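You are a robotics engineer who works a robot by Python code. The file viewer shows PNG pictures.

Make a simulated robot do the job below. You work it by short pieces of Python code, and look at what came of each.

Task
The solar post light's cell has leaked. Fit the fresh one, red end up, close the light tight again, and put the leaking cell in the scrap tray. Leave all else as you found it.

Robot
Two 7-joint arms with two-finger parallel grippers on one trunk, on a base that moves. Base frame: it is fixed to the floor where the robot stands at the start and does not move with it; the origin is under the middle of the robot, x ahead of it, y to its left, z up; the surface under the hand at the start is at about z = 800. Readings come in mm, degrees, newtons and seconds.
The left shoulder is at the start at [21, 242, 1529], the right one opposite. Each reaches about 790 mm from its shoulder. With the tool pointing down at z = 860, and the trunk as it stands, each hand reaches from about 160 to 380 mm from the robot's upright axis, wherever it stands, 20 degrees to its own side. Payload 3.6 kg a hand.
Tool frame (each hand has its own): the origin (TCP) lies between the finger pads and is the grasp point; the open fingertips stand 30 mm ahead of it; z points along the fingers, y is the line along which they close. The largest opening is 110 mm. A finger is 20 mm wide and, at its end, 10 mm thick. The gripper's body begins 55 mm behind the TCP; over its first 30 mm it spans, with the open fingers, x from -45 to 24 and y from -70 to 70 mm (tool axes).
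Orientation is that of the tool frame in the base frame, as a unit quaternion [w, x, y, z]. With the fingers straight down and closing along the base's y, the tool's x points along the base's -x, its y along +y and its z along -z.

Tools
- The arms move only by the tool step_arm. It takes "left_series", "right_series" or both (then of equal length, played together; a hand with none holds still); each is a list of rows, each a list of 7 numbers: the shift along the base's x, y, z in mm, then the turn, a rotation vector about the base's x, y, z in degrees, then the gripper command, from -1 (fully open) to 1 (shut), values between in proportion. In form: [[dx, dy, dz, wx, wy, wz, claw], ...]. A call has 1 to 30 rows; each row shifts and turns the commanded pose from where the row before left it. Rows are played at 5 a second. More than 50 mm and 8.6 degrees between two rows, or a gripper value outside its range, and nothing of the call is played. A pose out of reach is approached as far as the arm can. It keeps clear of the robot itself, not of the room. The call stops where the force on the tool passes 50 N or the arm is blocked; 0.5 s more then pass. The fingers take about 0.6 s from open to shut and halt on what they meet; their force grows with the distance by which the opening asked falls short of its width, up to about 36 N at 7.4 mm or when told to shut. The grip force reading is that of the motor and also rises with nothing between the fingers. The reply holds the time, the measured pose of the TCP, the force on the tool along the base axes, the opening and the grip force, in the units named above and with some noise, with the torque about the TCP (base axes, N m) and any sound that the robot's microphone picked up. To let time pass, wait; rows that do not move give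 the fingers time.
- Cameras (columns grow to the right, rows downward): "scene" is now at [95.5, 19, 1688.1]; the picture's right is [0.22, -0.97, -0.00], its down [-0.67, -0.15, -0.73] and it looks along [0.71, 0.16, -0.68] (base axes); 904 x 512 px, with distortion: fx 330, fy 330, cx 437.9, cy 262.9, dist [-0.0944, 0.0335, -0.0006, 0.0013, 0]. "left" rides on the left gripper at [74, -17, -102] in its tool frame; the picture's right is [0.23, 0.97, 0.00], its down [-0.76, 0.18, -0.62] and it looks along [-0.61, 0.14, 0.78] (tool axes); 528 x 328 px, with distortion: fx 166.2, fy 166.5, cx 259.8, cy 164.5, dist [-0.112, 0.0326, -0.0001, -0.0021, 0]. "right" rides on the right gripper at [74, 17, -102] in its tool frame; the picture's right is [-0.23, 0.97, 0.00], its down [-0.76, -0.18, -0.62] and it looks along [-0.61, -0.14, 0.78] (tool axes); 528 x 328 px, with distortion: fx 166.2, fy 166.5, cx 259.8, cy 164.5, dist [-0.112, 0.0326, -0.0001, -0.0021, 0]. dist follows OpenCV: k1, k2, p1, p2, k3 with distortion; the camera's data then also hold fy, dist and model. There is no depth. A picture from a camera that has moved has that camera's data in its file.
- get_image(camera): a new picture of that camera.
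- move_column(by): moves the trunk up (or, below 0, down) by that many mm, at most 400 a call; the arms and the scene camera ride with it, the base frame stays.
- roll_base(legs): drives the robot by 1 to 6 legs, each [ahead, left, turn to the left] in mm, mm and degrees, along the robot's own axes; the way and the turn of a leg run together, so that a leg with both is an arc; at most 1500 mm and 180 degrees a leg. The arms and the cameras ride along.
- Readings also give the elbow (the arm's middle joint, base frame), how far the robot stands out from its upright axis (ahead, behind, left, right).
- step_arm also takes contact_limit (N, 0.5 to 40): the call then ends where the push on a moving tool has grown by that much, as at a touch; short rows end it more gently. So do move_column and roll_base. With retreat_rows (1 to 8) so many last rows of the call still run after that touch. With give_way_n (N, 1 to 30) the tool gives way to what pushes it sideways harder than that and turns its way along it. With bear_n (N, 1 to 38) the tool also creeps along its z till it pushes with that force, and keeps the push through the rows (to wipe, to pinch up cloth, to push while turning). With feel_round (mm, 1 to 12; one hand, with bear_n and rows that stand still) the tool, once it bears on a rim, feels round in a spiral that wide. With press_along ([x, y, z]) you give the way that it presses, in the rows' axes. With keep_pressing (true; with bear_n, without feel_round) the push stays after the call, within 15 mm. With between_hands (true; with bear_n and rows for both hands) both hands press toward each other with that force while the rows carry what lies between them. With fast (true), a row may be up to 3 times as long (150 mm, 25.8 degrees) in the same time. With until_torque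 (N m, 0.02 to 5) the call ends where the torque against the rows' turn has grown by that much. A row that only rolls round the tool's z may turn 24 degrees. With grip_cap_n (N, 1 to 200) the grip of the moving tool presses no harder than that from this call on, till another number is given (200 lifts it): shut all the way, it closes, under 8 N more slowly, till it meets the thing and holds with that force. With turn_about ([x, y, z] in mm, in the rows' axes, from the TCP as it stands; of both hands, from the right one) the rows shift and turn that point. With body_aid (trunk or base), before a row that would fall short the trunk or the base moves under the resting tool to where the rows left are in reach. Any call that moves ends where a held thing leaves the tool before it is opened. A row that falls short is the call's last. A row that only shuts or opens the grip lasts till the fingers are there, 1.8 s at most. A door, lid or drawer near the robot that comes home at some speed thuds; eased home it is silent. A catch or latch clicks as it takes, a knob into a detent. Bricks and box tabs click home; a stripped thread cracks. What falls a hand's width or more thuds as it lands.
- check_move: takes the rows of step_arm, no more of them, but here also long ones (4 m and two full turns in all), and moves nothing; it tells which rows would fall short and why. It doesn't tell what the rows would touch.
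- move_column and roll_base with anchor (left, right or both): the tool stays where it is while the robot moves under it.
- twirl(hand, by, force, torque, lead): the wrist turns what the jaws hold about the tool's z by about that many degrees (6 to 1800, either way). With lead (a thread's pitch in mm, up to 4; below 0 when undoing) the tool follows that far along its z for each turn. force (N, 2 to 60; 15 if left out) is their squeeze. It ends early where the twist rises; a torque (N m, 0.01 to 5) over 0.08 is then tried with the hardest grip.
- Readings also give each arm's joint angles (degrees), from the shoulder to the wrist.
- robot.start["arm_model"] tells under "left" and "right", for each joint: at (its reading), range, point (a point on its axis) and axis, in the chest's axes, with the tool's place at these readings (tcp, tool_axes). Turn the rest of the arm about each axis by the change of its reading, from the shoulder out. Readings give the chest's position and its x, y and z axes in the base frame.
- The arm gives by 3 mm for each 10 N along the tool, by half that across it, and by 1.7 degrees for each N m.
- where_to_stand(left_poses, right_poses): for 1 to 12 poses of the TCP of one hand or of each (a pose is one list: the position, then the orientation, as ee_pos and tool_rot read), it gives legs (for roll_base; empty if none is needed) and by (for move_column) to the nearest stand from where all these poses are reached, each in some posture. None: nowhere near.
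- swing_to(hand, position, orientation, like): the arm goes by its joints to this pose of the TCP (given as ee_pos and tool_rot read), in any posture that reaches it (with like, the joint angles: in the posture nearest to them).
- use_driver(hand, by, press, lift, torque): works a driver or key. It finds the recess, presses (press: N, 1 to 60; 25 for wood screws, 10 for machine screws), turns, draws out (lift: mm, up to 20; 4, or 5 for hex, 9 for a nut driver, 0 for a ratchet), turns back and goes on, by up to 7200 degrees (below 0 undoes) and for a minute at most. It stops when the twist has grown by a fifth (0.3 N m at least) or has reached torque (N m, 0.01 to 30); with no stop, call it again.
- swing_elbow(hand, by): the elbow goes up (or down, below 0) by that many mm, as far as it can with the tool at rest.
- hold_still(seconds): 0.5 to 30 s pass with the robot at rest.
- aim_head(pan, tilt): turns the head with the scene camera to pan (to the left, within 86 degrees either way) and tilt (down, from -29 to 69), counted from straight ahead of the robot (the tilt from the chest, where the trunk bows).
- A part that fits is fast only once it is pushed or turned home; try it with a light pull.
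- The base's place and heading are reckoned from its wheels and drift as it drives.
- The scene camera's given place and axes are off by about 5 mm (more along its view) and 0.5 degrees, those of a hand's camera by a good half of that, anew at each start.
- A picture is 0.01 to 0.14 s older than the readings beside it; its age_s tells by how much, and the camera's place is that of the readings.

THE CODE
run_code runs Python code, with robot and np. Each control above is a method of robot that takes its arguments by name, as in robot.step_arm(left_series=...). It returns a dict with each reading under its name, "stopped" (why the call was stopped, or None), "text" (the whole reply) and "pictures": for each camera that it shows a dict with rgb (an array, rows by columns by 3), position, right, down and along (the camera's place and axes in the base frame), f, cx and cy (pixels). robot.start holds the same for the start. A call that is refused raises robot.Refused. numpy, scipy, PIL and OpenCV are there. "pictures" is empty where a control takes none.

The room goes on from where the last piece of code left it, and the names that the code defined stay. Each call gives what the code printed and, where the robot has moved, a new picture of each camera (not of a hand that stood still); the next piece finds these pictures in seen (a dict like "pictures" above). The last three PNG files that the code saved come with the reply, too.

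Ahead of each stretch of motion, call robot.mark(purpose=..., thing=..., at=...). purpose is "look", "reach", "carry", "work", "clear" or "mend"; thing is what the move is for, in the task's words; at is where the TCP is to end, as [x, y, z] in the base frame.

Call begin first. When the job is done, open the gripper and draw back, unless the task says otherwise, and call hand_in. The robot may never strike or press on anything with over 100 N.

Request:
begin()

```text
The code runs in /workdir/runs/start0.
time_s: 0.0
left_ee_pos: [443.7, 169.9, 1035.9]
left_tool_rot: [0.0, 0.0, 1.0, 0.0]
left_ft_force: [0.1, 0.1, 0.0]
left_wrist_torque: [0.01, -0.03, -0.01]
left_width: 109.9
left_grasp_force: 0.0
left_joint angles: [22.9, 3.5, -20.0, 70.1, 46.4, -110.3, 53.2]
left_elbow: [166.1, 252.3, 1249.9]
right_ee_pos: [464.9, -234.1, 1140.4]
right_tool_rot: [0.0, 0.001, 1.0, 0.0]
right_ft_force: [-0.5, -0.7, 0.1]
right_wrist_torque: [-0.01, -0.01, 0.02]
right_width: 110.1
right_grasp_force: 0.0
right_joint angles: [27.1, -12.1, 13.2, 84.3, 110.1, 138.0, 115.2]
right_elbow: [185.8, -183.2, 1266.6]
trunk travel left (down, up): [-642.0, 121.0]
robot x, y, heading: [2.9, 3.0, -0.0]
stands out: [521.0, 270.0, 314.0, 305.0]
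chest position: [1.6, -1.0, 1529.1]
chest axes: [[1.0, 0.0, -0.0038], [0.0, 1.0, 0.0], [0.0038, 0.0, 1.0]]
head pan, tilt: [12.9, 43.0]
at 0 s; pictures: scene, right, left
```

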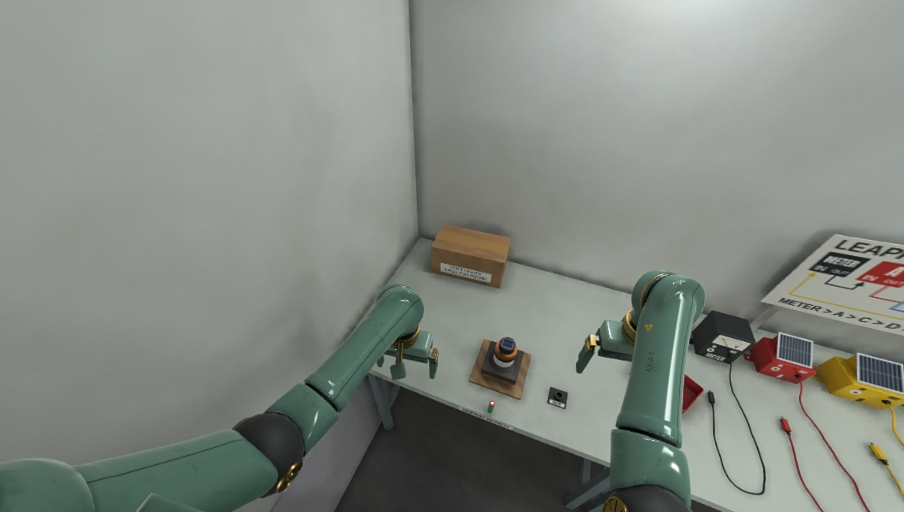

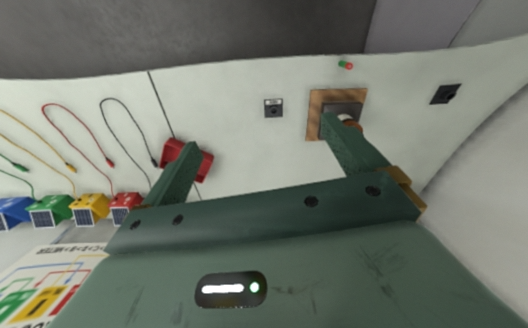

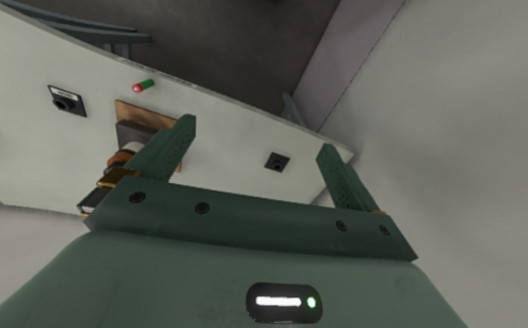

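```python
from PIL import Image
import cv2
print(robot.start.keys())
P=robot.start['pictures']
for k,v in P.items():
    print(k,{a:(b if a!='rgb' else b.shape) for a,b in v.items()})
def crop(p,box,s,name):
    im=Image.fromarray(p['rgb']).crop(box); im=im.resize((int(im.width*s),int(im.height*s)),Image.LANCZOS); im.save(name)
crop(P['scene'],(440,310,600,440),7,'a.png')
crop(P['right'],(240,40,480,160),5,'b.png')
crop(P['left'],(30,60,310,210),4,'c.png')
print(robot.start['arm_model'])
```

```text
dict_keys(['stopped', 'text', 'time_s', 'left_ee_pos', 'left_tool_rot', 'left_ft_force', 'left_wrist_torque', 'left_width', 'left_grasp_force', 'left_joint angles', 'left_elbow', 'right_ee_pos', 'right_tool_rot', 'right_ft_force', 'right_wrist_torque', 'right_width', 'right_grasp_force', 'right_joint angles', 'right_elbow', 'trunk travel left (down, up)', 'robot x, y, heading', 'stands out', 'chest position', 'chest axes', 'head pan, tilt', 'pictures', 'arm_model'])
scene {'position': array([  95.5,   19. , 1688.1]), 'right': array([ 2.226e-01, -9.749e-01, -1.000e-04]), 'down': array([-0.6653, -0.1519, -0.731 ]), 'along': array([ 0.7127,  0.1628, -0.6824]), 'f': 330.0, 'cx': 437.9, 'cy': 262.9, 'fy': 330.0, 'dist': array([-0.0944,  0.0335, -0.0006,  0.0013,  0.    ]), 'model': 'radial', 'age_s': 0.047, 'rgb': (512, 904, 3)}
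right {'position': array([ 389. , -218.3, 1241.5]), 'right': array([ 2.279e-01,  9.737e-01, -1.000e-04]), 'down': array([ 0.7615, -0.1781,  0.6232]), 'along': array([ 0.6068, -0.1421, -0.782 ]), 'f': 166.2, 'cx': 259.8, 'cy': 164.5, 'fy': 166.5, 'dist': array([-1.12e-01,  3.26e-02, -1.00e-04, -2.10e-03,  0.00e+00]), 'model': 'radial', 'age_s': 0.025, 'rgb': (328, 528, 3)}
left {'position': array([ 369. ,  151.8, 1137.1]), 'right': array([-0.2277,  0.9737,  0.    ]), 'down': array([0.762 , 0.1781, 0.6227]), 'along': array([ 0.6064,  0.1417, -0.7824]), 'f': 166.2, 'cx': 259.8, 'cy': 164.5, 'fy': 166.5, 'dist': array([-1.12e-01,  3.26e-02, -1.00e-04, -2.10e-03,  0.00e+00]), 'model': 'radial', 'age_s': 0.031, 'rgb': (328, 528, 3)}
{'left': {'at': [22.93, 3.52, -20.02, 70.08, 46.38, -110.29, 53.17], 'range': [[-66.0, 170.0], [-23.0, 147.0], [-147.0, 147.0], [2.0, 144.0], [-164.0, 164.0], [-164.0, 164.0], [-172.0, 172.0]], 'point': [[19.4, 173.7, 0.3], [19.4, 241.7, 0.3], [55.8, 247.4, -85.8], [166.3, 250.9, -276.4], [256.2, 228.3, -303.8], [443.0, 169.5, -301.2], [443.2, 169.5, -356.2]], 'axis': [[0.0, -1.0, 0.0], [0.9208, 0.0, 0.39], [-0.3892, -0.0614, 0.9191], [-0.2927, -0.9378, -0.1866], [-0.9538, 0.3003, -0.0131], [-0.6947, -0.5192, 0.4978], [-0.0034, -0.0001, 1.0]], 'slides': [False, False, False, False, False, False, False], 'tcp': [443.7, 169.5, -491.2], 'tool_axes': [[-1.0, -0.0002, -0.0034], [-0.0002, 1.0, 0.0001], [0.0034, 0.0001, -1.0]]}, 'right': {'at': [27.05, -12.05, 13.24, 84.27, 110.08, 138.05, 115.22], 'range': [[-66.0, 170.0], [-23.0, 147.0], [-147.0, 147.0], [2.0, 144.0], [-164.0, 164.0], [-164.0, 164.0], [-172.0, 172.0]], 'point': [[19.4, -173.7, 0.3], [19.4, -241.7, 0.3], [61.1, -222.2, -81.2], [184.2, -183.1, -259.8], [280.1, -195.0, -257.5], [462.0, -234.6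, -196.5], [462.2, -234.5, -251.5]], 'axis': [[0.0, -1.0, 0.0], [-0.8904, 0.0, -0.4552], [0.4451, 0.2088, -0.8708], [-0.1114, -0.952, -0.2852], [0.9285, -0.202, 0.3115], [0.7855, 0.3691, -0.4967], [0.0044, 0.0003, -1.0]], 'slides': [False, False, False, False, False, False, False], 'tcp': [462.8, -234.5, -386.5], 'tool_axes': [[-1.0, 0.0001, -0.0043], [0.0001, 1.0, 0.0003], [0.0044, 0.0003, -1.0]]}}
at 0 s; pictures: a.png, b.png, c.png
```

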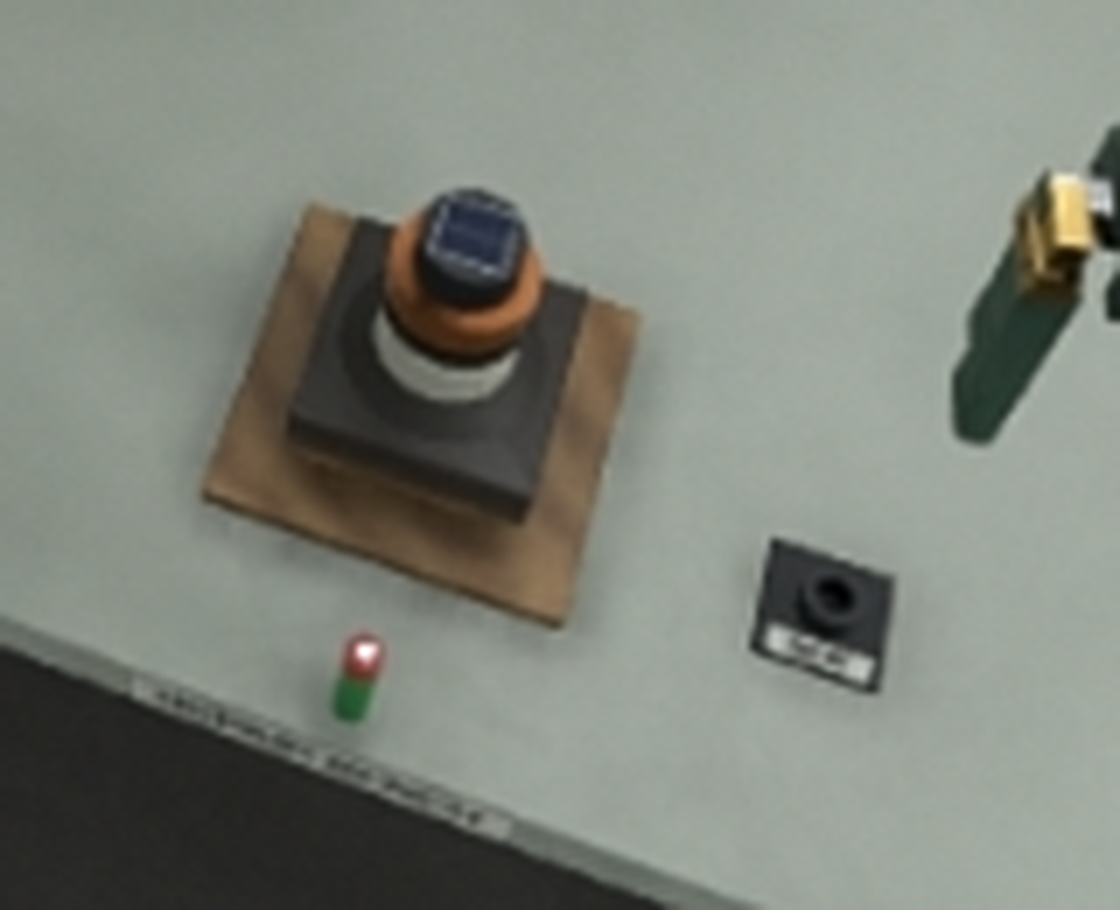

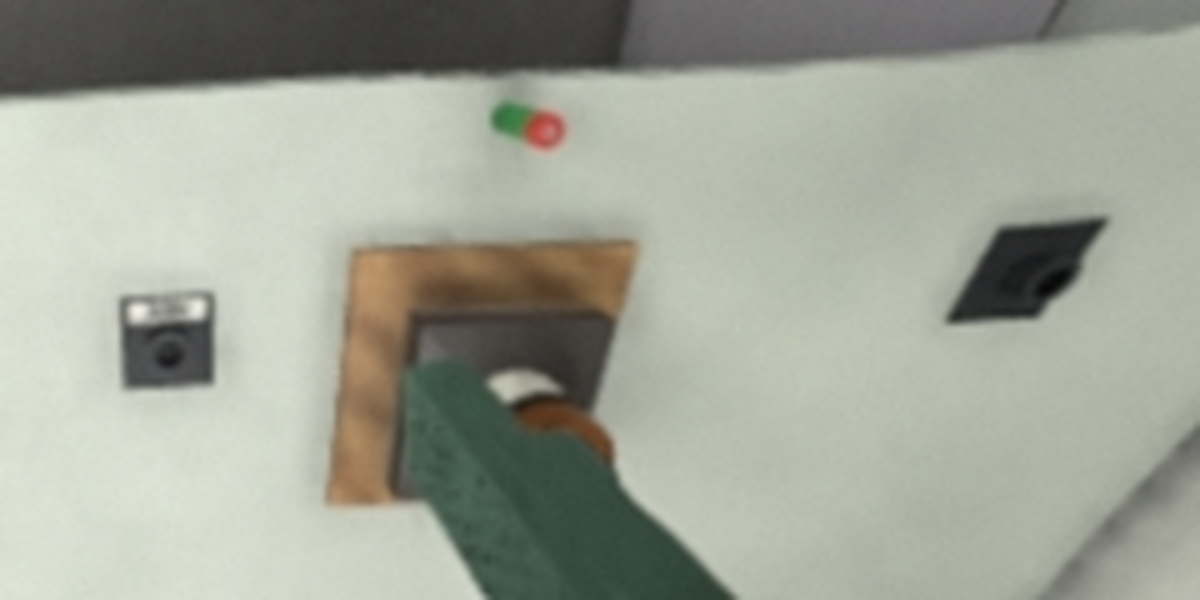

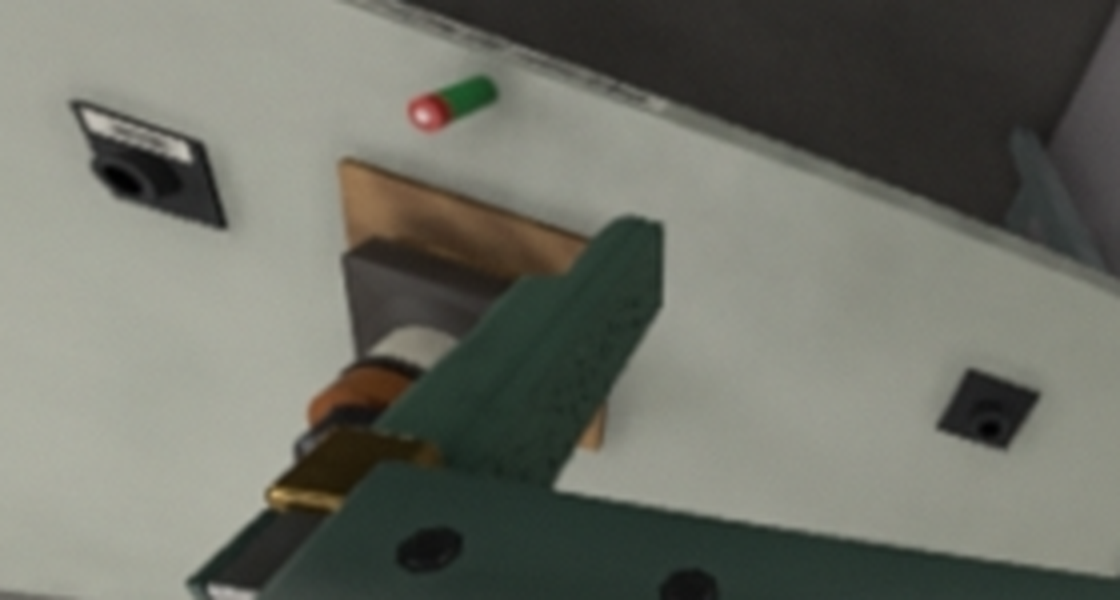

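```python
def K(p): return np.array([[p['f'],0,p['cx']],[0,p.get('fy',p['f']),p['cy']],[0,0,1.]])
def ray(p,u,v):
    x,y=cv2.undistortPointsIter(np.array([[[u,v]]],float),K(p),np.array(p['dist'],float),None,None,(3,100,1e-9))[0,0]
    d=x*np.array(p['right'])+y*np.array(p['down'])+np.array(p['along']); return np.array(p['position'],float),d/np.linalg.norm(d)
def onz(p,u,v,z):
    o,d=ray(p,u,v); return o+d*(z-o[2])/d[2]
def proj(p,X):
    X=np.atleast_2d(np.array(X,float))-p['position']
    C=np.stack([X@p['right'],X@p['down'],X@p['along']],1)
    return cv2.projectPoints(C,np.zeros(3),np.zeros(3),K(p),np.array(p['dist'],float))[0][:,0]
def tri(obs):
    A=np.zeros((3,3));b=np.zeros(3);R=[]
    for p,u,v in obs:
        o,d=ray(p,u,v);M=np.eye(3)-np.outer(d,d);A+=M;b+=M@o;R.append((o,M))
    X=np.linalg.solve(A,b);return X.round(1),[round(float(np.linalg.norm(M@(X-o))),1) for o,M in R]
def avg(cam,n=8):
    ps=[robot.get_image(camera=cam)['pictures'][cam] for i in range(n)]
    p=dict(ps[-1]);p['rgb']=np.mean([q['rgb'] for q in ps],0).round().astype(np.uint8);return p
S0=avg('scene');L0=avg('left');R0=avg('right')
print('cell top',tri([(S0,440+366/7-.5,310+652/7-.5),(R0,240+546/5-.5,40+130/5-.5),(L0,30+425/4-.5,60+114/4-.5)]))
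print('holder R',tri([(S0,440+834/7-.5,310+595/7-.5),(R0,240+169/5-.5,40+352/5-.5),(L0,30+120/4-.5,60+178/4-.5)]))
print('board corner nr',tri([(S0,440+562/7-.5,310+622/7-.5),(R0,240+354/5-.5,40+252/5-.5),(L0,30+340/4-.5,60+162/4-.5)]))
print('holder L',tri([(R0,240+1055/5-.5,40+282/5-.5),(L0,30+990/4-.5,60+430/4-.5)]))
crop(S0,(440,310,600,440),7,'a.png')
crop(S0,(640,200,904,512),3.5,'b.png')
crop(R0,(120,80,300,210),6,'c.png')
```

```text
cell top (array([477.7, -38.4, 850.6]), [6.2, 5.7, 0.6])
holder R (array([ 551.5, -216.6,  824. ]), [5.3, 5.7, 0.5])
board corner nr (array([ 525.6, -115.2,  809.9]), [5.7, 6.0, 0.7])
holder L (array([608.1, 250.7, 821.8]), [2.7, 2.7])
at 0 s; pictures: a.png, b.png, c.png
```

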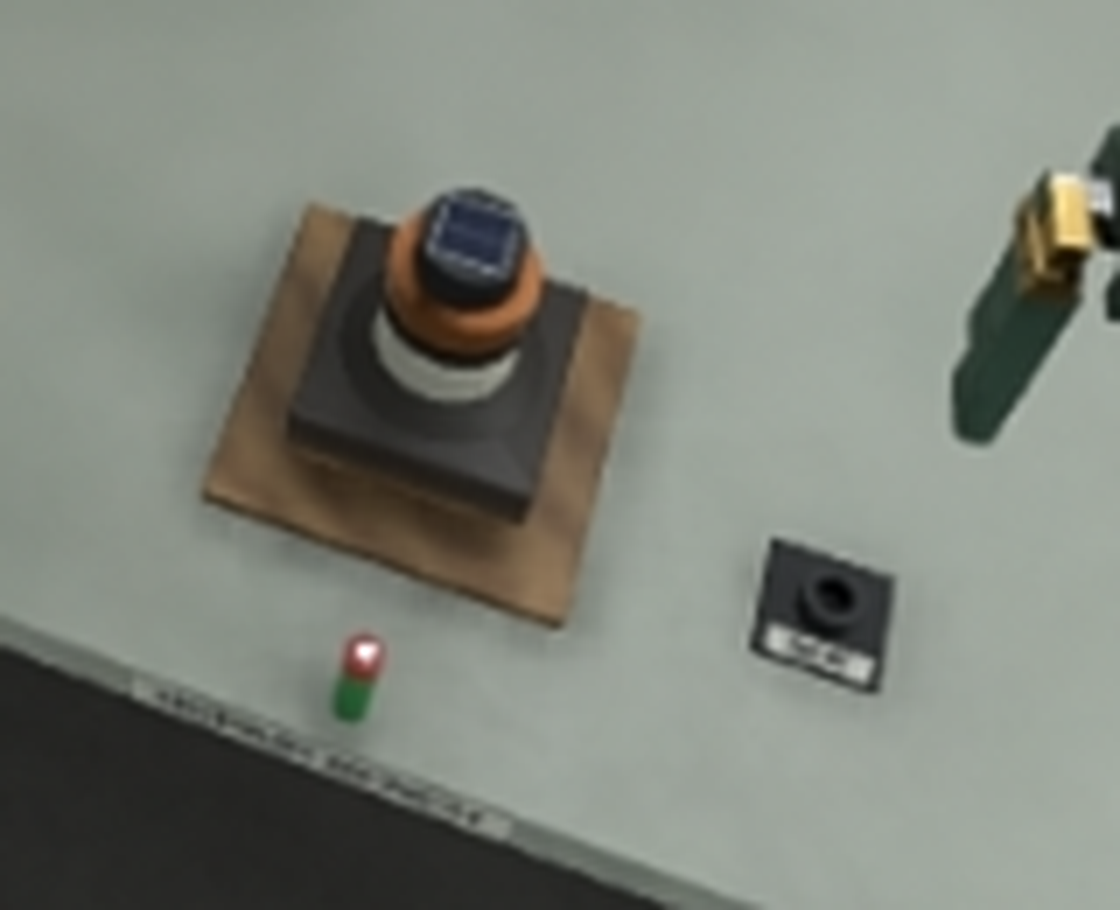

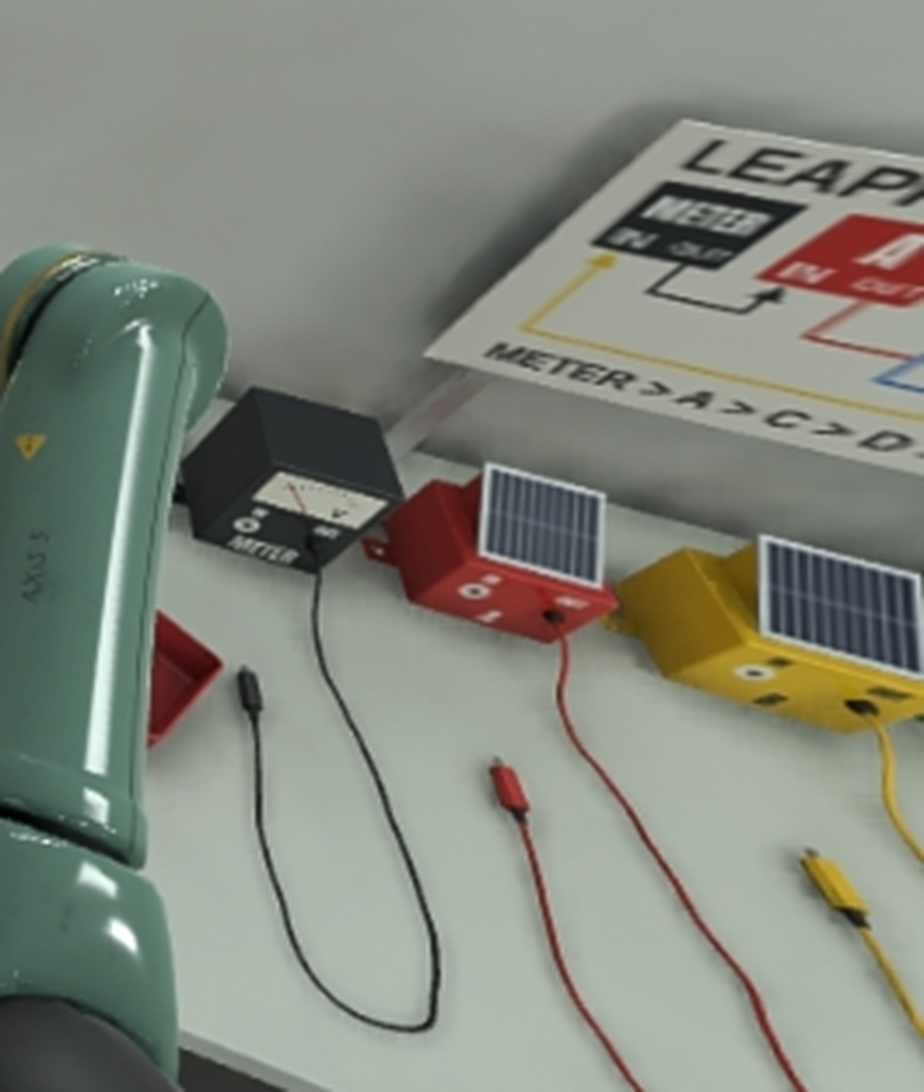

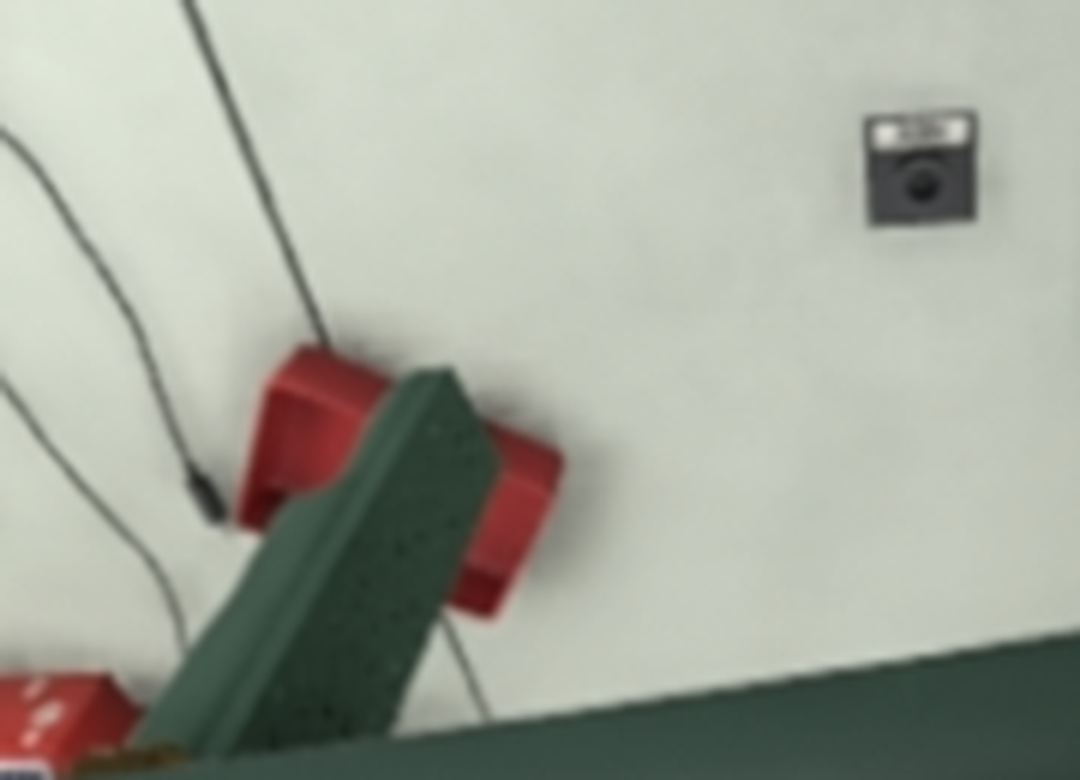

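```python
def s0(u,v,z): return onz(S0,440+u/7-.5,310+v/7-.5,z).round(1)
for z in (800,808):
    c=[s0(*q,z) for q in [(310,204),(640,314),(562,622),(203,492)]]
    print(z,c,np.mean(c,0))
for z in (830,840,850):
    c=[s0(*q,z) for q in [(360,219),(588,290),(530,490),(290,412)]]
    print(z,c,np.mean(c,0))
for z in (880,900,920,940): print(z,s0(476,235,z),s0(423,235,z),s0(529,245,z),s0(386,270,z),s0(544,290,z))
print('cell base',s0(349,708,800),s0(366,652,850))
print('edge',s0(0,617,800),s0(755,905,800))
print('tray',[onz(R0,120+u/6,80+v/6,835).round() for u,v in [(268,385),(238,525),(492,617),(560,465)]], onz(S0,640+222/3.5,200+665/3.5,835))
D=[0,0,1,0]
print(robot.where_to_stand(left_poses=[[595,-45,920]+D,[595,-45,1020]+D],right_poses=[[595,-45,920]+D,[478,-38,840]+D,[650,-470,850]+D]))
```

```text
800 [array([711.1,  10. , 800. ]), array([ 684.8, -139.4,  800. ]), array([ 535.7, -113.5,  800. ]), array([560.7,  34.9, 800. ])] [623.075 -52.    800.   ]
808 [array([705.5,  10. , 808. ]), array([ 679.5, -138. ,  808. ]), array([ 531.7, -112.3,  808. ]), array([556.5,  34.8, 808. ])] [618.3   -51.375 808.   ]
830 [array([687.2, -12.1, 830. ]), array([ 672.2, -111.8,  830. ]), array([573.7, -93.3, 830. ]), array([587.7,   5.3, 830. ])] [630.2   -52.975 830.   ]
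840 [array([680.3, -11.8, 840. ]), array([ 665.5, -110.3,  840. ]), array([568.1, -92. , 840. ]), array([582. ,   5.5, 840. ])] [623.975 -52.15  840.   ]
850 [array([673.4, -11.4, 850. ]), array([ 658.8, -108.7,  850. ]), array([562.5, -90.7, 850. ]), array([576.3,   5.6, 850. ])] [617.75 -51.3  850.  ]
880 [655.2 -57.8 880. ] [650.6 -36.5 880. ] [655.  -79.4 880. ] [630.7 -23.4 880. ] [634.9 -86.7 880. ]
900 [641.4 -55.9 900. ] [636.8 -35.1 900. ] [641.2 -77.  900. ] [617.4 -22.3 900. ] [621.5 -84.1 900. ]
920 [627.5 -54.  920. ] [623.1 -33.7 920. ] [627.3 -74.6 920. ] [604.2 -21.3 920. ] [608.2 -81.5 920. ]
940 [613.7 -52.1 940. ] [609.4 -32.3 940. ] [613.5 -72.1 940. ] [590.9 -20.2 940. ] [594.8 -78.9 940. ]
cell base [483.3 -34.7 800. ] [483.9 -35.4 850. ]
edge [489.8 104.8 800. ] [ 440.6 -189.6  800. ]
tray [array([ 566., -547.,  835.]), array([ 642., -616.,  835.]), array([ 738., -506.,  835.]), array([ 646., -424.,  835.])] [ 643.63245753 -614.7624271   835.        ]
{'stopped': None, 'text': 'legs: [[150.0, 0.0, 0.0]]\nby: -400.0', 'legs': [[150.0, 0.0, 0.0]], 'by': -400.0, 'pictures': {}}
at 0 s; pictures: scene
```

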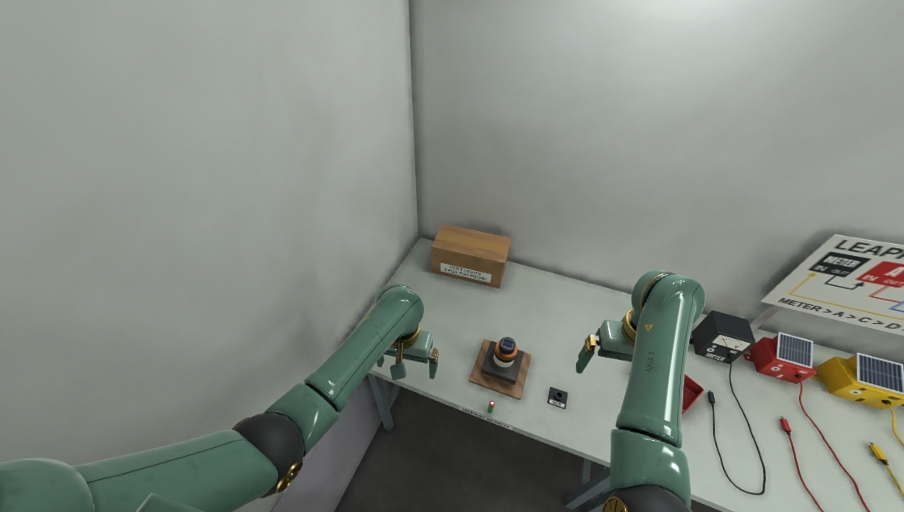

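```python
robot.mark(purpose="reach",thing="solar post light",at=[594,130,1036])
r=robot.move_column(by=-340,anchor="both");print(r['text'])
r=robot.aim_head(pan=-5,tilt=48);print(r['text'])
```

```text
time_s: 1.5
left_ee_pos: [443.6, 169.9, 1035.6]
left_tool_rot: [-0.001, 0.0, 1.0, 0.0]
left_ft_force: [-0.1, -0.5, 1.2]
left_wrist_torque: [0.01, 0.01, 0.01]
left_width: 109.9
left_grasp_force: 0.0
left_joint angles: [22.2, 1.5, -15.6, 80.1, 51.5, -125.6, 59.6]
left_elbow: [163.4, 242.2, 1197.4]
right_ee_pos: [463.6, -233.7, 1141.0]
right_tool_rot: [0.0, 0.001, 1.0, 0.0]
right_ft_force: [-0.5, 0.4, -0.5]
right_wrist_torque: [-0.03, -0.02, -0.04]
right_width: 110.1
right_grasp_force: 0.0
right_joint angles: [29.4, -9.7, 9.3, 90.4, 93.9, 161.1, 98.1]
right_elbow: [196.3, -190.9, 1224.0]
right hand out of reach, approached as far as the arm can: row 1
trunk travel left (down, up): [-591.0, 172.0]
robot x, y, heading: [2.9, 3.0, -0.0]
stands out: [513.0, 270.0, 300.0, 305.0]
chest position: [4.0, 0.1, 1479.4]
chest axes: [[1.0, 0.0, -0.0081], [0.0, 1.0, -0.0001], [0.0081, 0.0001, 1.0]]
head pan, tilt: [12.9, 43.0]
time_s: 2.7
left_ee_pos: [443.9, 169.6, 1035.6]
left_tool_rot: [-0.001, 0.0, 1.0, 0.0]
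left_ft_force: [-0.2, -0.8, 0.7]
left_wrist_torque: [-0.04, 0.0, 0.0]
left_width: 109.9
left_grasp_force: 0.0
left_joint angles: [22.3, 1.5, -15.6, 80.1, 51.5, -125.6, 59.6]
left_elbow: [163.4, 242.2, 1197.4]
right_ee_pos: [463.4, -235.9, 1139.9]
right_tool_rot: [0.0, 0.001, 1.0, 0.0]
right_ft_force: [0.7, -0.4, -0.8]
right_wrist_torque: [0.01, 0.02, -0.01]
right_width: 110.1
right_grasp_force: 0.1
right_joint angles: [29.4, -9.7, 9.3, 90.2, 94.3, 160.7, 98.5]
right_elbow: [196.3, -190.9, 1224.0]
trunk travel left (down, up): [-591.0, 172.0]
robot x, y, heading: [2.9, 3.0, -0.0]
stands out: [514.0, 270.0, 300.0, 305.0]
chest position: [4.2, -0.0, 1479.3]
chest axes: [[1.0, 0.0, -0.0083], [0.0, 1.0, 0.0], [0.0083, 0.0, 1.0]]
head pan, tilt: [-5.0, 48.0]
at 3 s; pictures: scene
```

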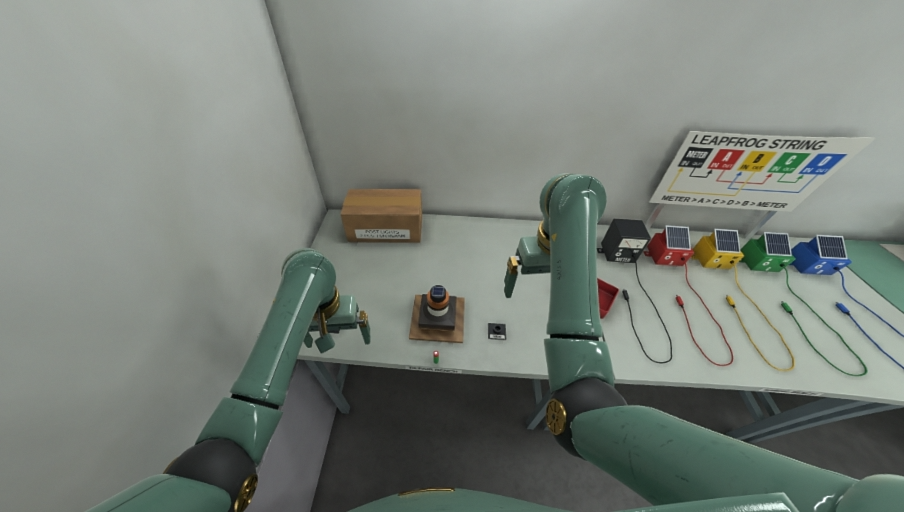

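```python
from scipy.spatial.transform import Rotation as Rot
from scipy.optimize import least_squares
AM=robot.start['arm_model']
def fk(h,q):
    m=AM[h];R=np.eye(3);t=np.zeros(3);pts=[]
    for i in range(7):
        a=np.array(m['axis'][i]);a=a/np.linalg.norm(a);p=np.array(m['point'][i])
        pts.append(R@p+t)
        Ri=Rot.from_rotvec(a*np.radians(q[i]-m['at'][i])).as_matrix()
        t=R@(p-Ri@p)+t;R=R@Ri
    return R@np.array(m['tcp'])+t,R@np.array(m['tool_axes']).T,np.array(pts)
def q2R(q): return Rot.from_quat([q[1],q[2],q[3],q[0]]).as_matrix()
def R2q(R):
    x,y,z,w=Rot.from_matrix(R).as_quat();return [w,x,y,z]
RD=q2R([0,0,1,0])
def Rz(a): return Rot.from_euler('z',a,degrees=True).as_matrix()
def Ry(a): return Rot.from_euler('y',a,degrees=True).as_matrix()
def Rx(a): return Rot.from_euler('x',a,degrees=True).as_matrix()
def ik(h,p,R,chest,q0=None,head=0):
    m=AM[h];rg=np.array(m['range']);q0=np.array(m['at'] if q0 is None else q0,float)
    pc=Rz(-head)@(np.array(p,float)-chest);Rc=Rz(-head)@R
    def f(q):
        t,Rr,_=fk(h,q)
        return np.r_[t-pc,Rot.from_matrix(Rr@Rc.T).as_rotvec()*300,(q-q0)*np.array([1,1,1,1,1,2,.1])*0.004]
    s=least_squares(f,np.clip(q0,rg[:,0]+4,rg[:,1]-4),bounds=(rg[:,0]+3,rg[:,1]-3))
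    return s.x.round(),round(float(np.linalg.norm(s.fun[:6])),1),(Rz(head)@fk(h,s.x)[2][3]+chest).round()
print(fk('right',r['right_joint angles'])[0]+r['chest position'])
for chest in ([154,-40,1330],[154,-40,1270],[154,-40,1200]):
    print(chest)
    for h,p in [('left',[615,-52,930]),('left',[615,-52,1010]),('right',[615,-52,910]),('right',[615,-52,1010]),('right',[480,-37,845]),('right',[635,-510,860])]:
        print('  ',h,p,*ik(h,p,RD,np.array(chest)))
S1=seen['scene'];crop(S1,(380,270,520,385),8,'a.png')
print(onz(S1,530,428,0),onz(S1,347,412,0))
```

```text
[ 466.80784933 -234.63776362 1143.7924254 ]
[154, -40, 1330]
   left [615, -52, 930] [  37.  -16.  -29.   59.   47. -122.   75.] 0.0 [ 371.  103. 1108.]
   left [615, -52, 1010] [  51.   -3.  -52.   70.   86. -132.  101.] 0.0 [ 425.  161. 1149.]
   right [615, -52, 910] [ 32. -20. -15.  60. 132. 119. 163.] 0.0 [ 350. -168. 1098.]
   right [615, -52, 1010] [ 36. -20. -18.  74. 112. 151. 142.] 0.0 [ 365. -167. 1110.]
   right [480, -37, 845] [  4. -19. -24.  82. 126. 115. 167.] 0.0 [ 221. -167. 1043.]
   right [635, -510, 860] [ 42.  14.  31.  38. 140.  97. 120.] 0.0 [ 391. -373. 1124.]
[154, -40, 1270]
   left [615, -52, 930] [  45.   -8.  -44.   68.   75. -134.   95.] 0.0 [ 405.  141. 1068.]
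   left [615, -52, 1010] [  64.    2.  -65.   74.  105. -131.  110.] 0.0 [ 461.  187. 1146.]
   right [615, -52, 910] [ 33. -20. -17.  70. 122. 137. 152.] 0.0 [ 356. -167. 1043.]
   right [615, -52, 1010] [ 50.  -4. -42.  78. 142. 161. 157.] 0.0 [ 426. -242. 1090.]
   right [480, -37, 845] [  5. -20. -26.  92. 114. 134. 155.] 0.0 [ 224. -163.  985.]
   right [635, -510, 860] [ 40.  12.  30.  55. 131. 116. 110.] 0.0 [ 385. -363. 1054.]
[154, -40, 1200]
   left [615, -52, 930] [  62.    2.  -63.   74.  103. -131.  109.] 0.0 [ 456.  184. 1067.]
   left [615, -52, 1010] [  77.    4.  -71.   76.  120. -130.  115.] 0.0 [ 481.  198. 1140.]
   right [615, -52, 910] [ 42. -11. -31.  76. 124. 161. 146.] 0.0 [ 397. -209.  993.]
   right [615, -52, 1010] [ 64.   1. -51.  79. 161. 161. 168.] 4.7 [ 462. -266. 1079.]
   right [480, -37, 845] [  9. -20. -29. 101.  94. 161. 135.] 6.8 [ 242. -162.  919.]
   right [635, -510, 860] [ 42.  12.  29.  65. 117. 137.  96.] 0.0 [ 393. -361.  992.]
[ 483.48927657 -473.25458878    0.        ] [632.31039545 385.56473268   0.        ]
at 3 s; pictures: a.png
```

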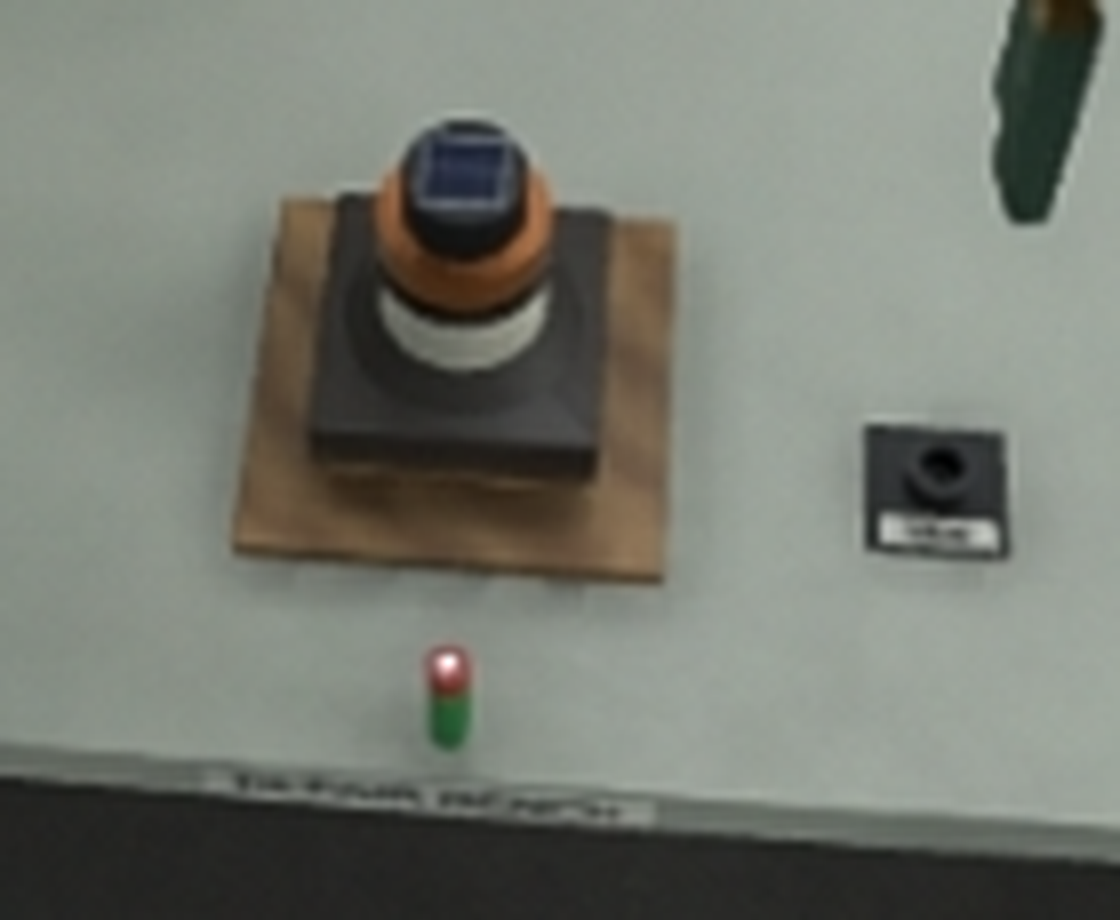

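```python
def brief(r):
    global last
    last=r
    print('t',r.get('time_s'),'stopped:',r['stopped'])
    for h in ('left','right'):
        print(' ',h,r[h+'_ee_pos'],r[h+'_tool_rot'],'F',r[h+'_ft_force'],'T',r[h+'_wrist_torque'],'w',r[h+'_width'],'g',r[h+'_grasp_force'],'q',r[h+'_joint angles'])
    known=('time_s','left_','right_','trunk travel','robot x','stands out','chest','head pan')
    for l in r['text'].split('\n'):
        if not l.startswith(known): print('  >>',l)
robot.mark(purpose="reach",thing="solar post light",at=[584,130,1036])
r=robot.roll_base(legs=[[140,-40,0]]);brief(r)
if not r['stopped']:
    r=robot.move_column(by=-175,anchor="left");print(r['text'])
```

```text
t 4.8 stopped: None
  left [585.1, 131.5, 1035.3] [-0.001, 0.0, 1.0, 0.0] F [0.5, 0.0, -0.6] T [-0.02, 0.04, -0.05] w 109.9 g 0.0 q [22.3, 1.5, -15.6, 80.1, 51.5, -125.7, 59.6]
  right [604.4, -273.4, 1139.0] [-0.001, 0.001, 1.0, 0.0] F [1.2, -0.1, 0.0] T [0.01, 0.0, -0.01] w 110.1 g 0.1 q [29.4, -9.7, 9.3, 90.2, 94.3, 160.7, 98.5]
time_s: 6.6
left_ee_pos: [584.0, 131.3, 1035.5]
left_tool_rot: [0.0, -0.001, 1.0, -0.001]
left_ft_force: [0.4, -0.9, 0.3]
left_wrist_torque: [0.04, -0.03, -0.02]
left_width: 109.9
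left_grasp_force: 0.1
left_joint angles: [23.7, -9.0, -3.8, 92.9, 59.4, -155.9, 70.6]
left_elbow: [312.4, 155.2, 1128.1]
left hand out of reach, approached as far as the arm can: row 1
right_ee_pos: [604.0, -271.8, 1062.4]
right_tool_rot: [0.0, 0.001, 1.0, 0.0]
right_ft_force: [-0.1, -0.2, 0.3]
right_wrist_torque: [0.03, 0.0, -0.02]
right_width: 110.1
right_grasp_force: 0.0
right_joint angles: [29.4, -10.0, 9.3, 91.9, 91.5, 163.2, 95.7]
right_elbow: [341.0, -231.2, 1142.1]
trunk travel left (down, up): [-514.0, 249.0]
robot x, y, heading: [140.6, -38.9, 0.0]
stands out: [512.0, 302.0, 303.0, 305.0]
chest position: [147.3, -39.1, 1401.5]
chest axes: [[0.9997, 0.0006, -0.0238], [-0.0006, 1.0, 0.0001], [0.0238, 0.0, 0.9997]]
head pan, tilt: [-5.1, 48.0]
at 7 s; pictures: scene, right, left
```

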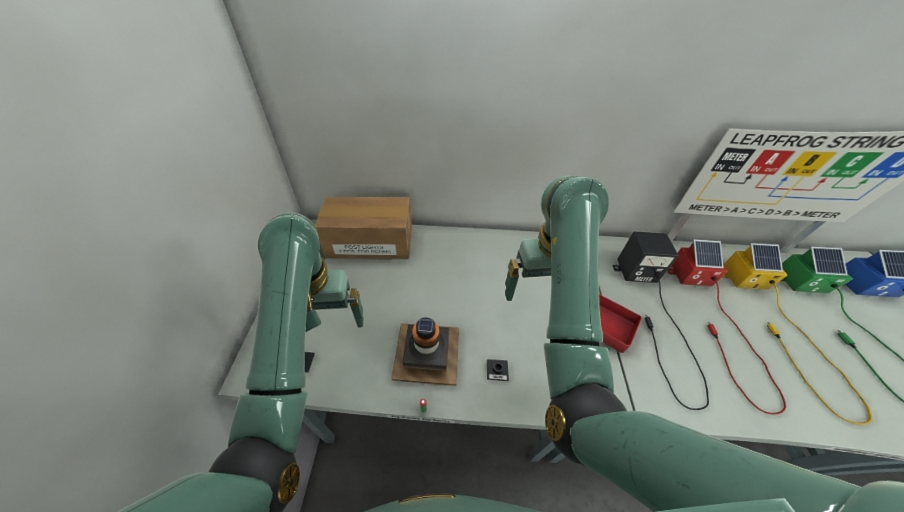

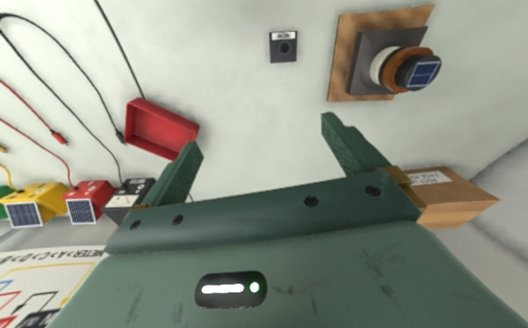

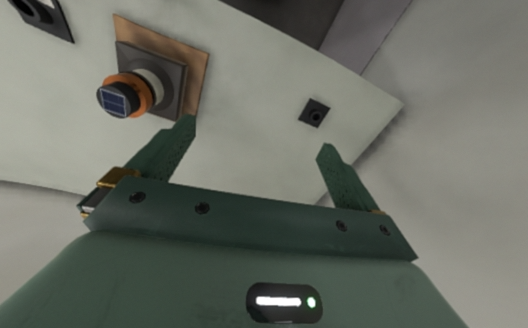

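```python
S2,L2,R2=seen['scene'],seen['left'],seen['right'];last=r
crop(S2,(380,305,520,425),8,'a.png')
crop(R2,(320,0,460,110),8,'b.png')
crop(L2,(85,10,225,130),8,'c.png')
```

```text
at 7 s; pictures: a.png, b.png, c.png
```

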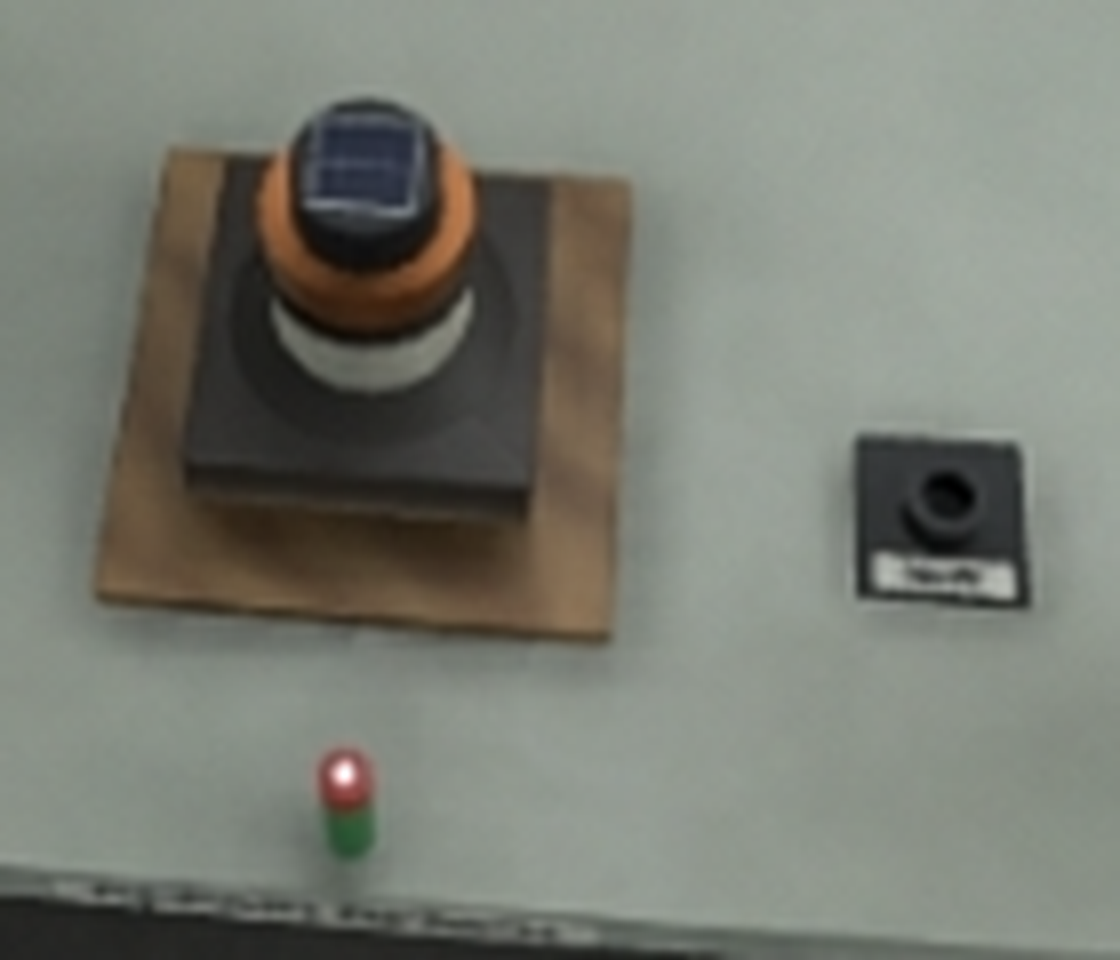

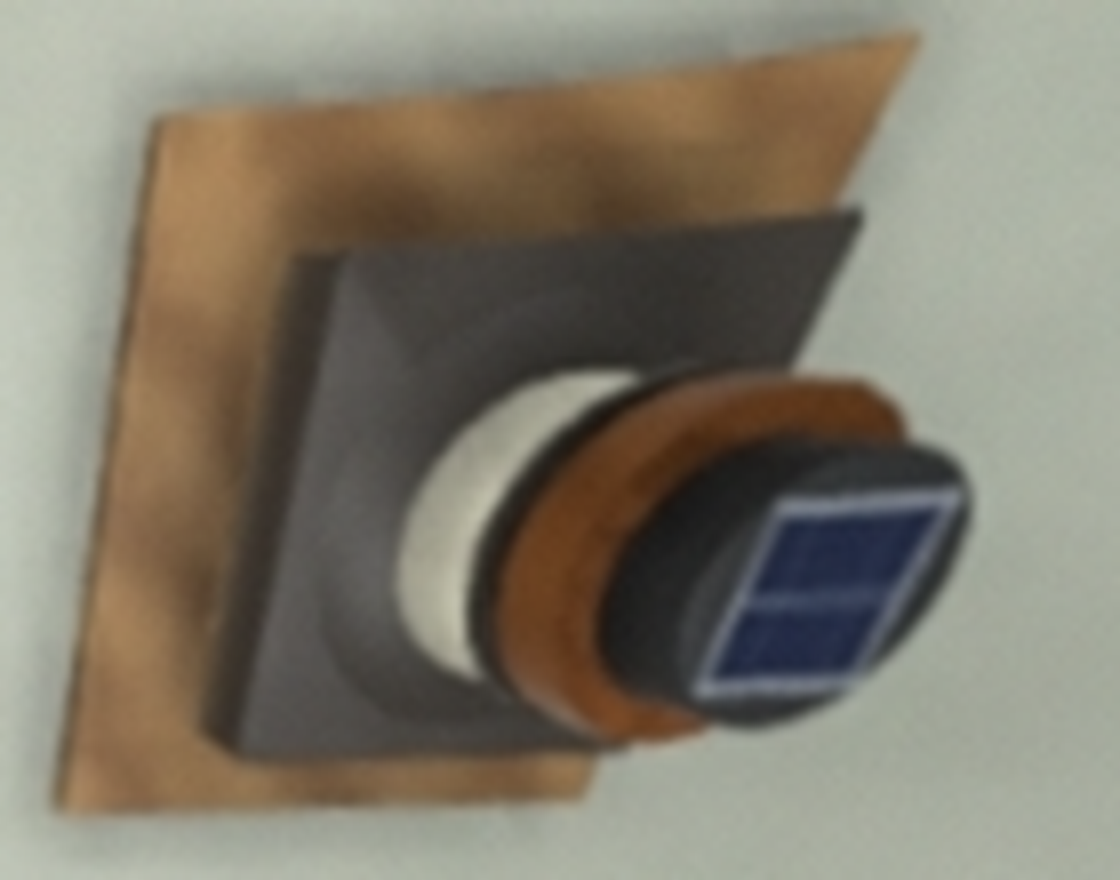

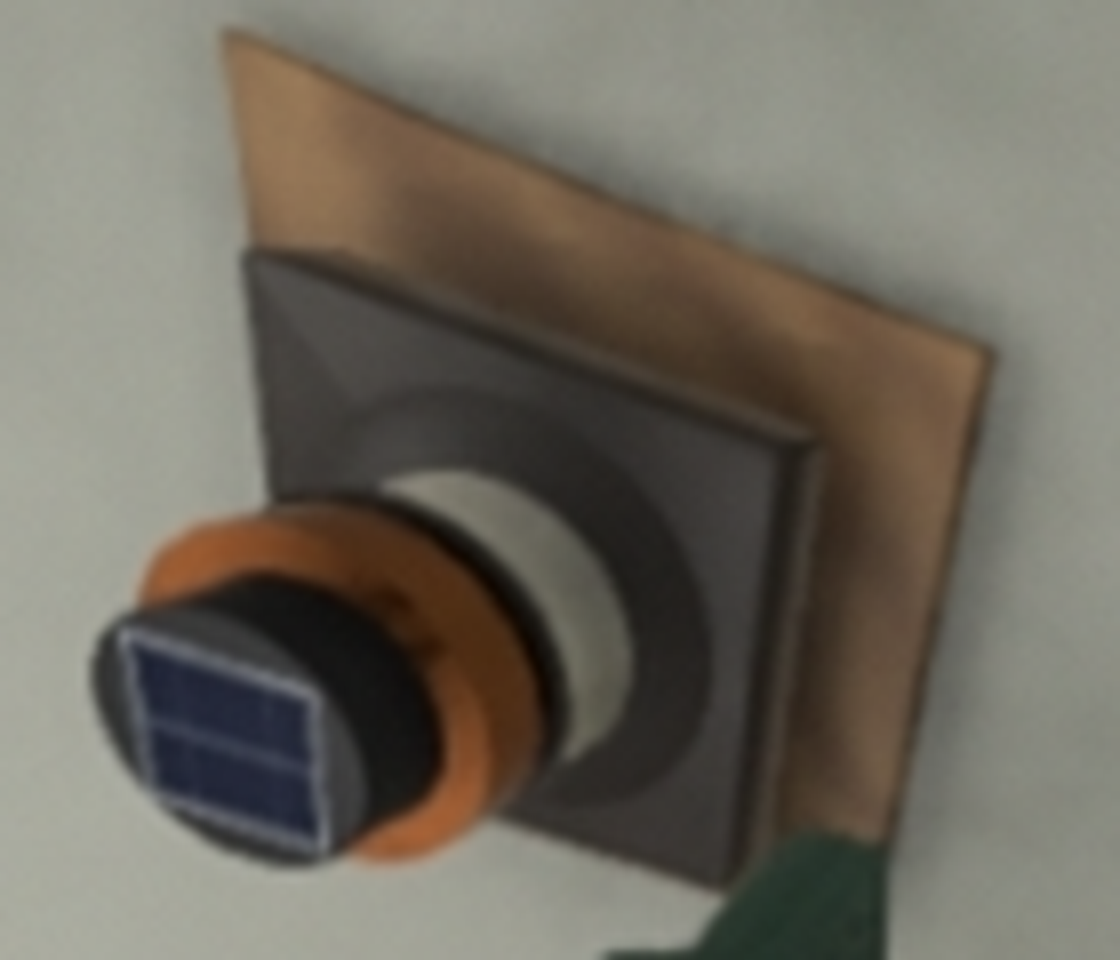

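```python
OBS=[]
def add(cam,p,box,s,d):
    for k,(u,v) in d.items(): OBS.append((cam,p,k,box[0]+u/s-.5,box[1]+v/s-.5))
add('scene',S2,(380,305),8,dict(pFL=(320,113),pFR=(424,120),pNR=(414,213),pNL=(303,205),bFL=(168,150),bFR=(632,180),bNR=(610,635),bNL=(97,597),cNL=(187,462),cNR=(533,487),cFR=(552,180),cFL=(224,157)))
add('right',R2,(320,0),8,dict(pNR=(778,497),pNL=(963,487),pFL=(860,685),pFR=(697,693),bNR=(157,118),bNL=(921,35),bFL=(583,797),bFR=(60,812),cNR=(345,258),cNL=(863,208),cFR=(240,757)))
add('left',L2,(85,10),8,dict(pNR=(122,630),pNL=(318,692),pFL=(326,856),pFR=(150,788),bNR=(222,32),bNL=(993,352),cNR=(243,255),cNL=(782,445),cFL=(722,888)))
CAL={c:np.zeros(6) for c in ('scene','left','right')}
def corr(cam,p,c=None):
    c=CAL[cam] if c is None else c
    A=np.stack([p['right'],p['down'],p['along']],1);q=dict(p)
    q['position']=p['position']+A@c[:3];B=A@Rot.from_rotvec(np.radians(c[3:])).as_matrix()
    q['right'],q['down'],q['along']=B.T;return q
def BA(extra=None):
    names=sorted({o[2] for o in OBS if sum(x[2]==o[2] for x in OBS)>1})
    X0=np.array([tri([(o[1],o[3],o[4]) for o in OBS if o[2]==n])[0] for n in names])
    cams=['scene','left','right'];sig=np.array([[4,4,6,.4,.4,.4],[2,2,3,.25,.25,.25],[2,2,3,.25,.25,.25]]).ravel()
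    def f(x):
        C=dict(zip(cams,x[:18].reshape(3,6)));X=dict(zip(names,x[18:].reshape(-1,3)));res=[x[:18]/sig]
        for cam,p,n,u,v in OBS:
            if n in X: res.append((proj(corr(cam,p,C[cam]),X[n])[0]-[u,v])/0.5)
        if extra: res.append(extra(C,X))
        return np.concatenate(res)
    s=least_squares(f,np.r_[np.zeros(18),X0.ravel()])
    for c,v in zip(cams,s.x[:18].reshape(3,6)): CAL[c]=v;print(c,v.round(2))
    print('rms',np.sqrt(np.mean(s.fun[18:]**2))*.5)
    return dict(zip(names,s.x[18:].reshape(-1,3)))
X=BA()
for k,v in X.items():print(k,v.round(1))
for g in 'pcb':print(g,np.mean([v for k,v in X.items() if k[0]==g],0).round(1))
def overlay(cam,p,box,s,name,circles=(),pts=()):
    im=np.array(Image.fromarray(p['rgb']).crop(box).resize((int((box[2]-box[0])*s),int((box[3]-box[1])*s)),Image.BICUBIC))
    q=corr(cam,p);t=np.linspace(0,2*np.pi,48,endpoint=False)
    for c,rad in circles:
        uv=(proj(q,np.array(c)+rad*np.stack([np.cos(t),np.sin(t),0*t],1))+.5-box[:2])*s
        for a in uv: cv2.circle(im,tuple(int(round(x)) for x in a),2,(0,255,255),-1)
    for c in pts:
        a=((proj(q,c)+.5-box[:2])*s)[0];cv2.drawMarker(im,tuple(int(round(x)) for x in a),(255,0,255),0,14,1)
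    Image.fromarray(im).save(name)
C=np.mean([v for k,v in X.items() if k[0]=='p'],0)
cs=[(C-[0,0,1],21),(C-[0,0,22],21),(C-[0,0,24],30),(C-[0,0,42],30)]
overlay('right',R2,(320,0,460,110),8,'b.png',cs);overlay('left',L2,(85,10,225,130),8,'c.png',cs)
```

```text
scene [ 1.7   2.22  1.43 -0.36  0.11 -0.12]
left [ 0.52 -0.35 -0.23 -0.04 -0.06  0.2 ]
right [ 0.15  1.   -0.02 -0.06  0.04 -0.09]
rms 0.24595898396457577
bFL [692.3   8.1 814.2]
bFR [ 668.3 -139.2  815.4]
bNL [547.   32.6 812.1]
bNR [ 523.8 -115.5  811.4]
cFL [661.9 -11.9 857.8]
cFR [ 647.4 -110.   855.5]
cNL [567.    2.5 851.8]
cNR [553.2 -94.4 852.2]
pFL [624.3 -42.1 939.6]
pFR [619.4 -69.9 938.7]
pNL [597.  -37.4 938.1]
pNR [592.4 -65.1 938.2]
p [608.3 -53.6 938.7]
c [607.4 -53.5 854.3]
b [607.9 -53.5 813.3]
at 7 s; pictures: b.png, c.png
```

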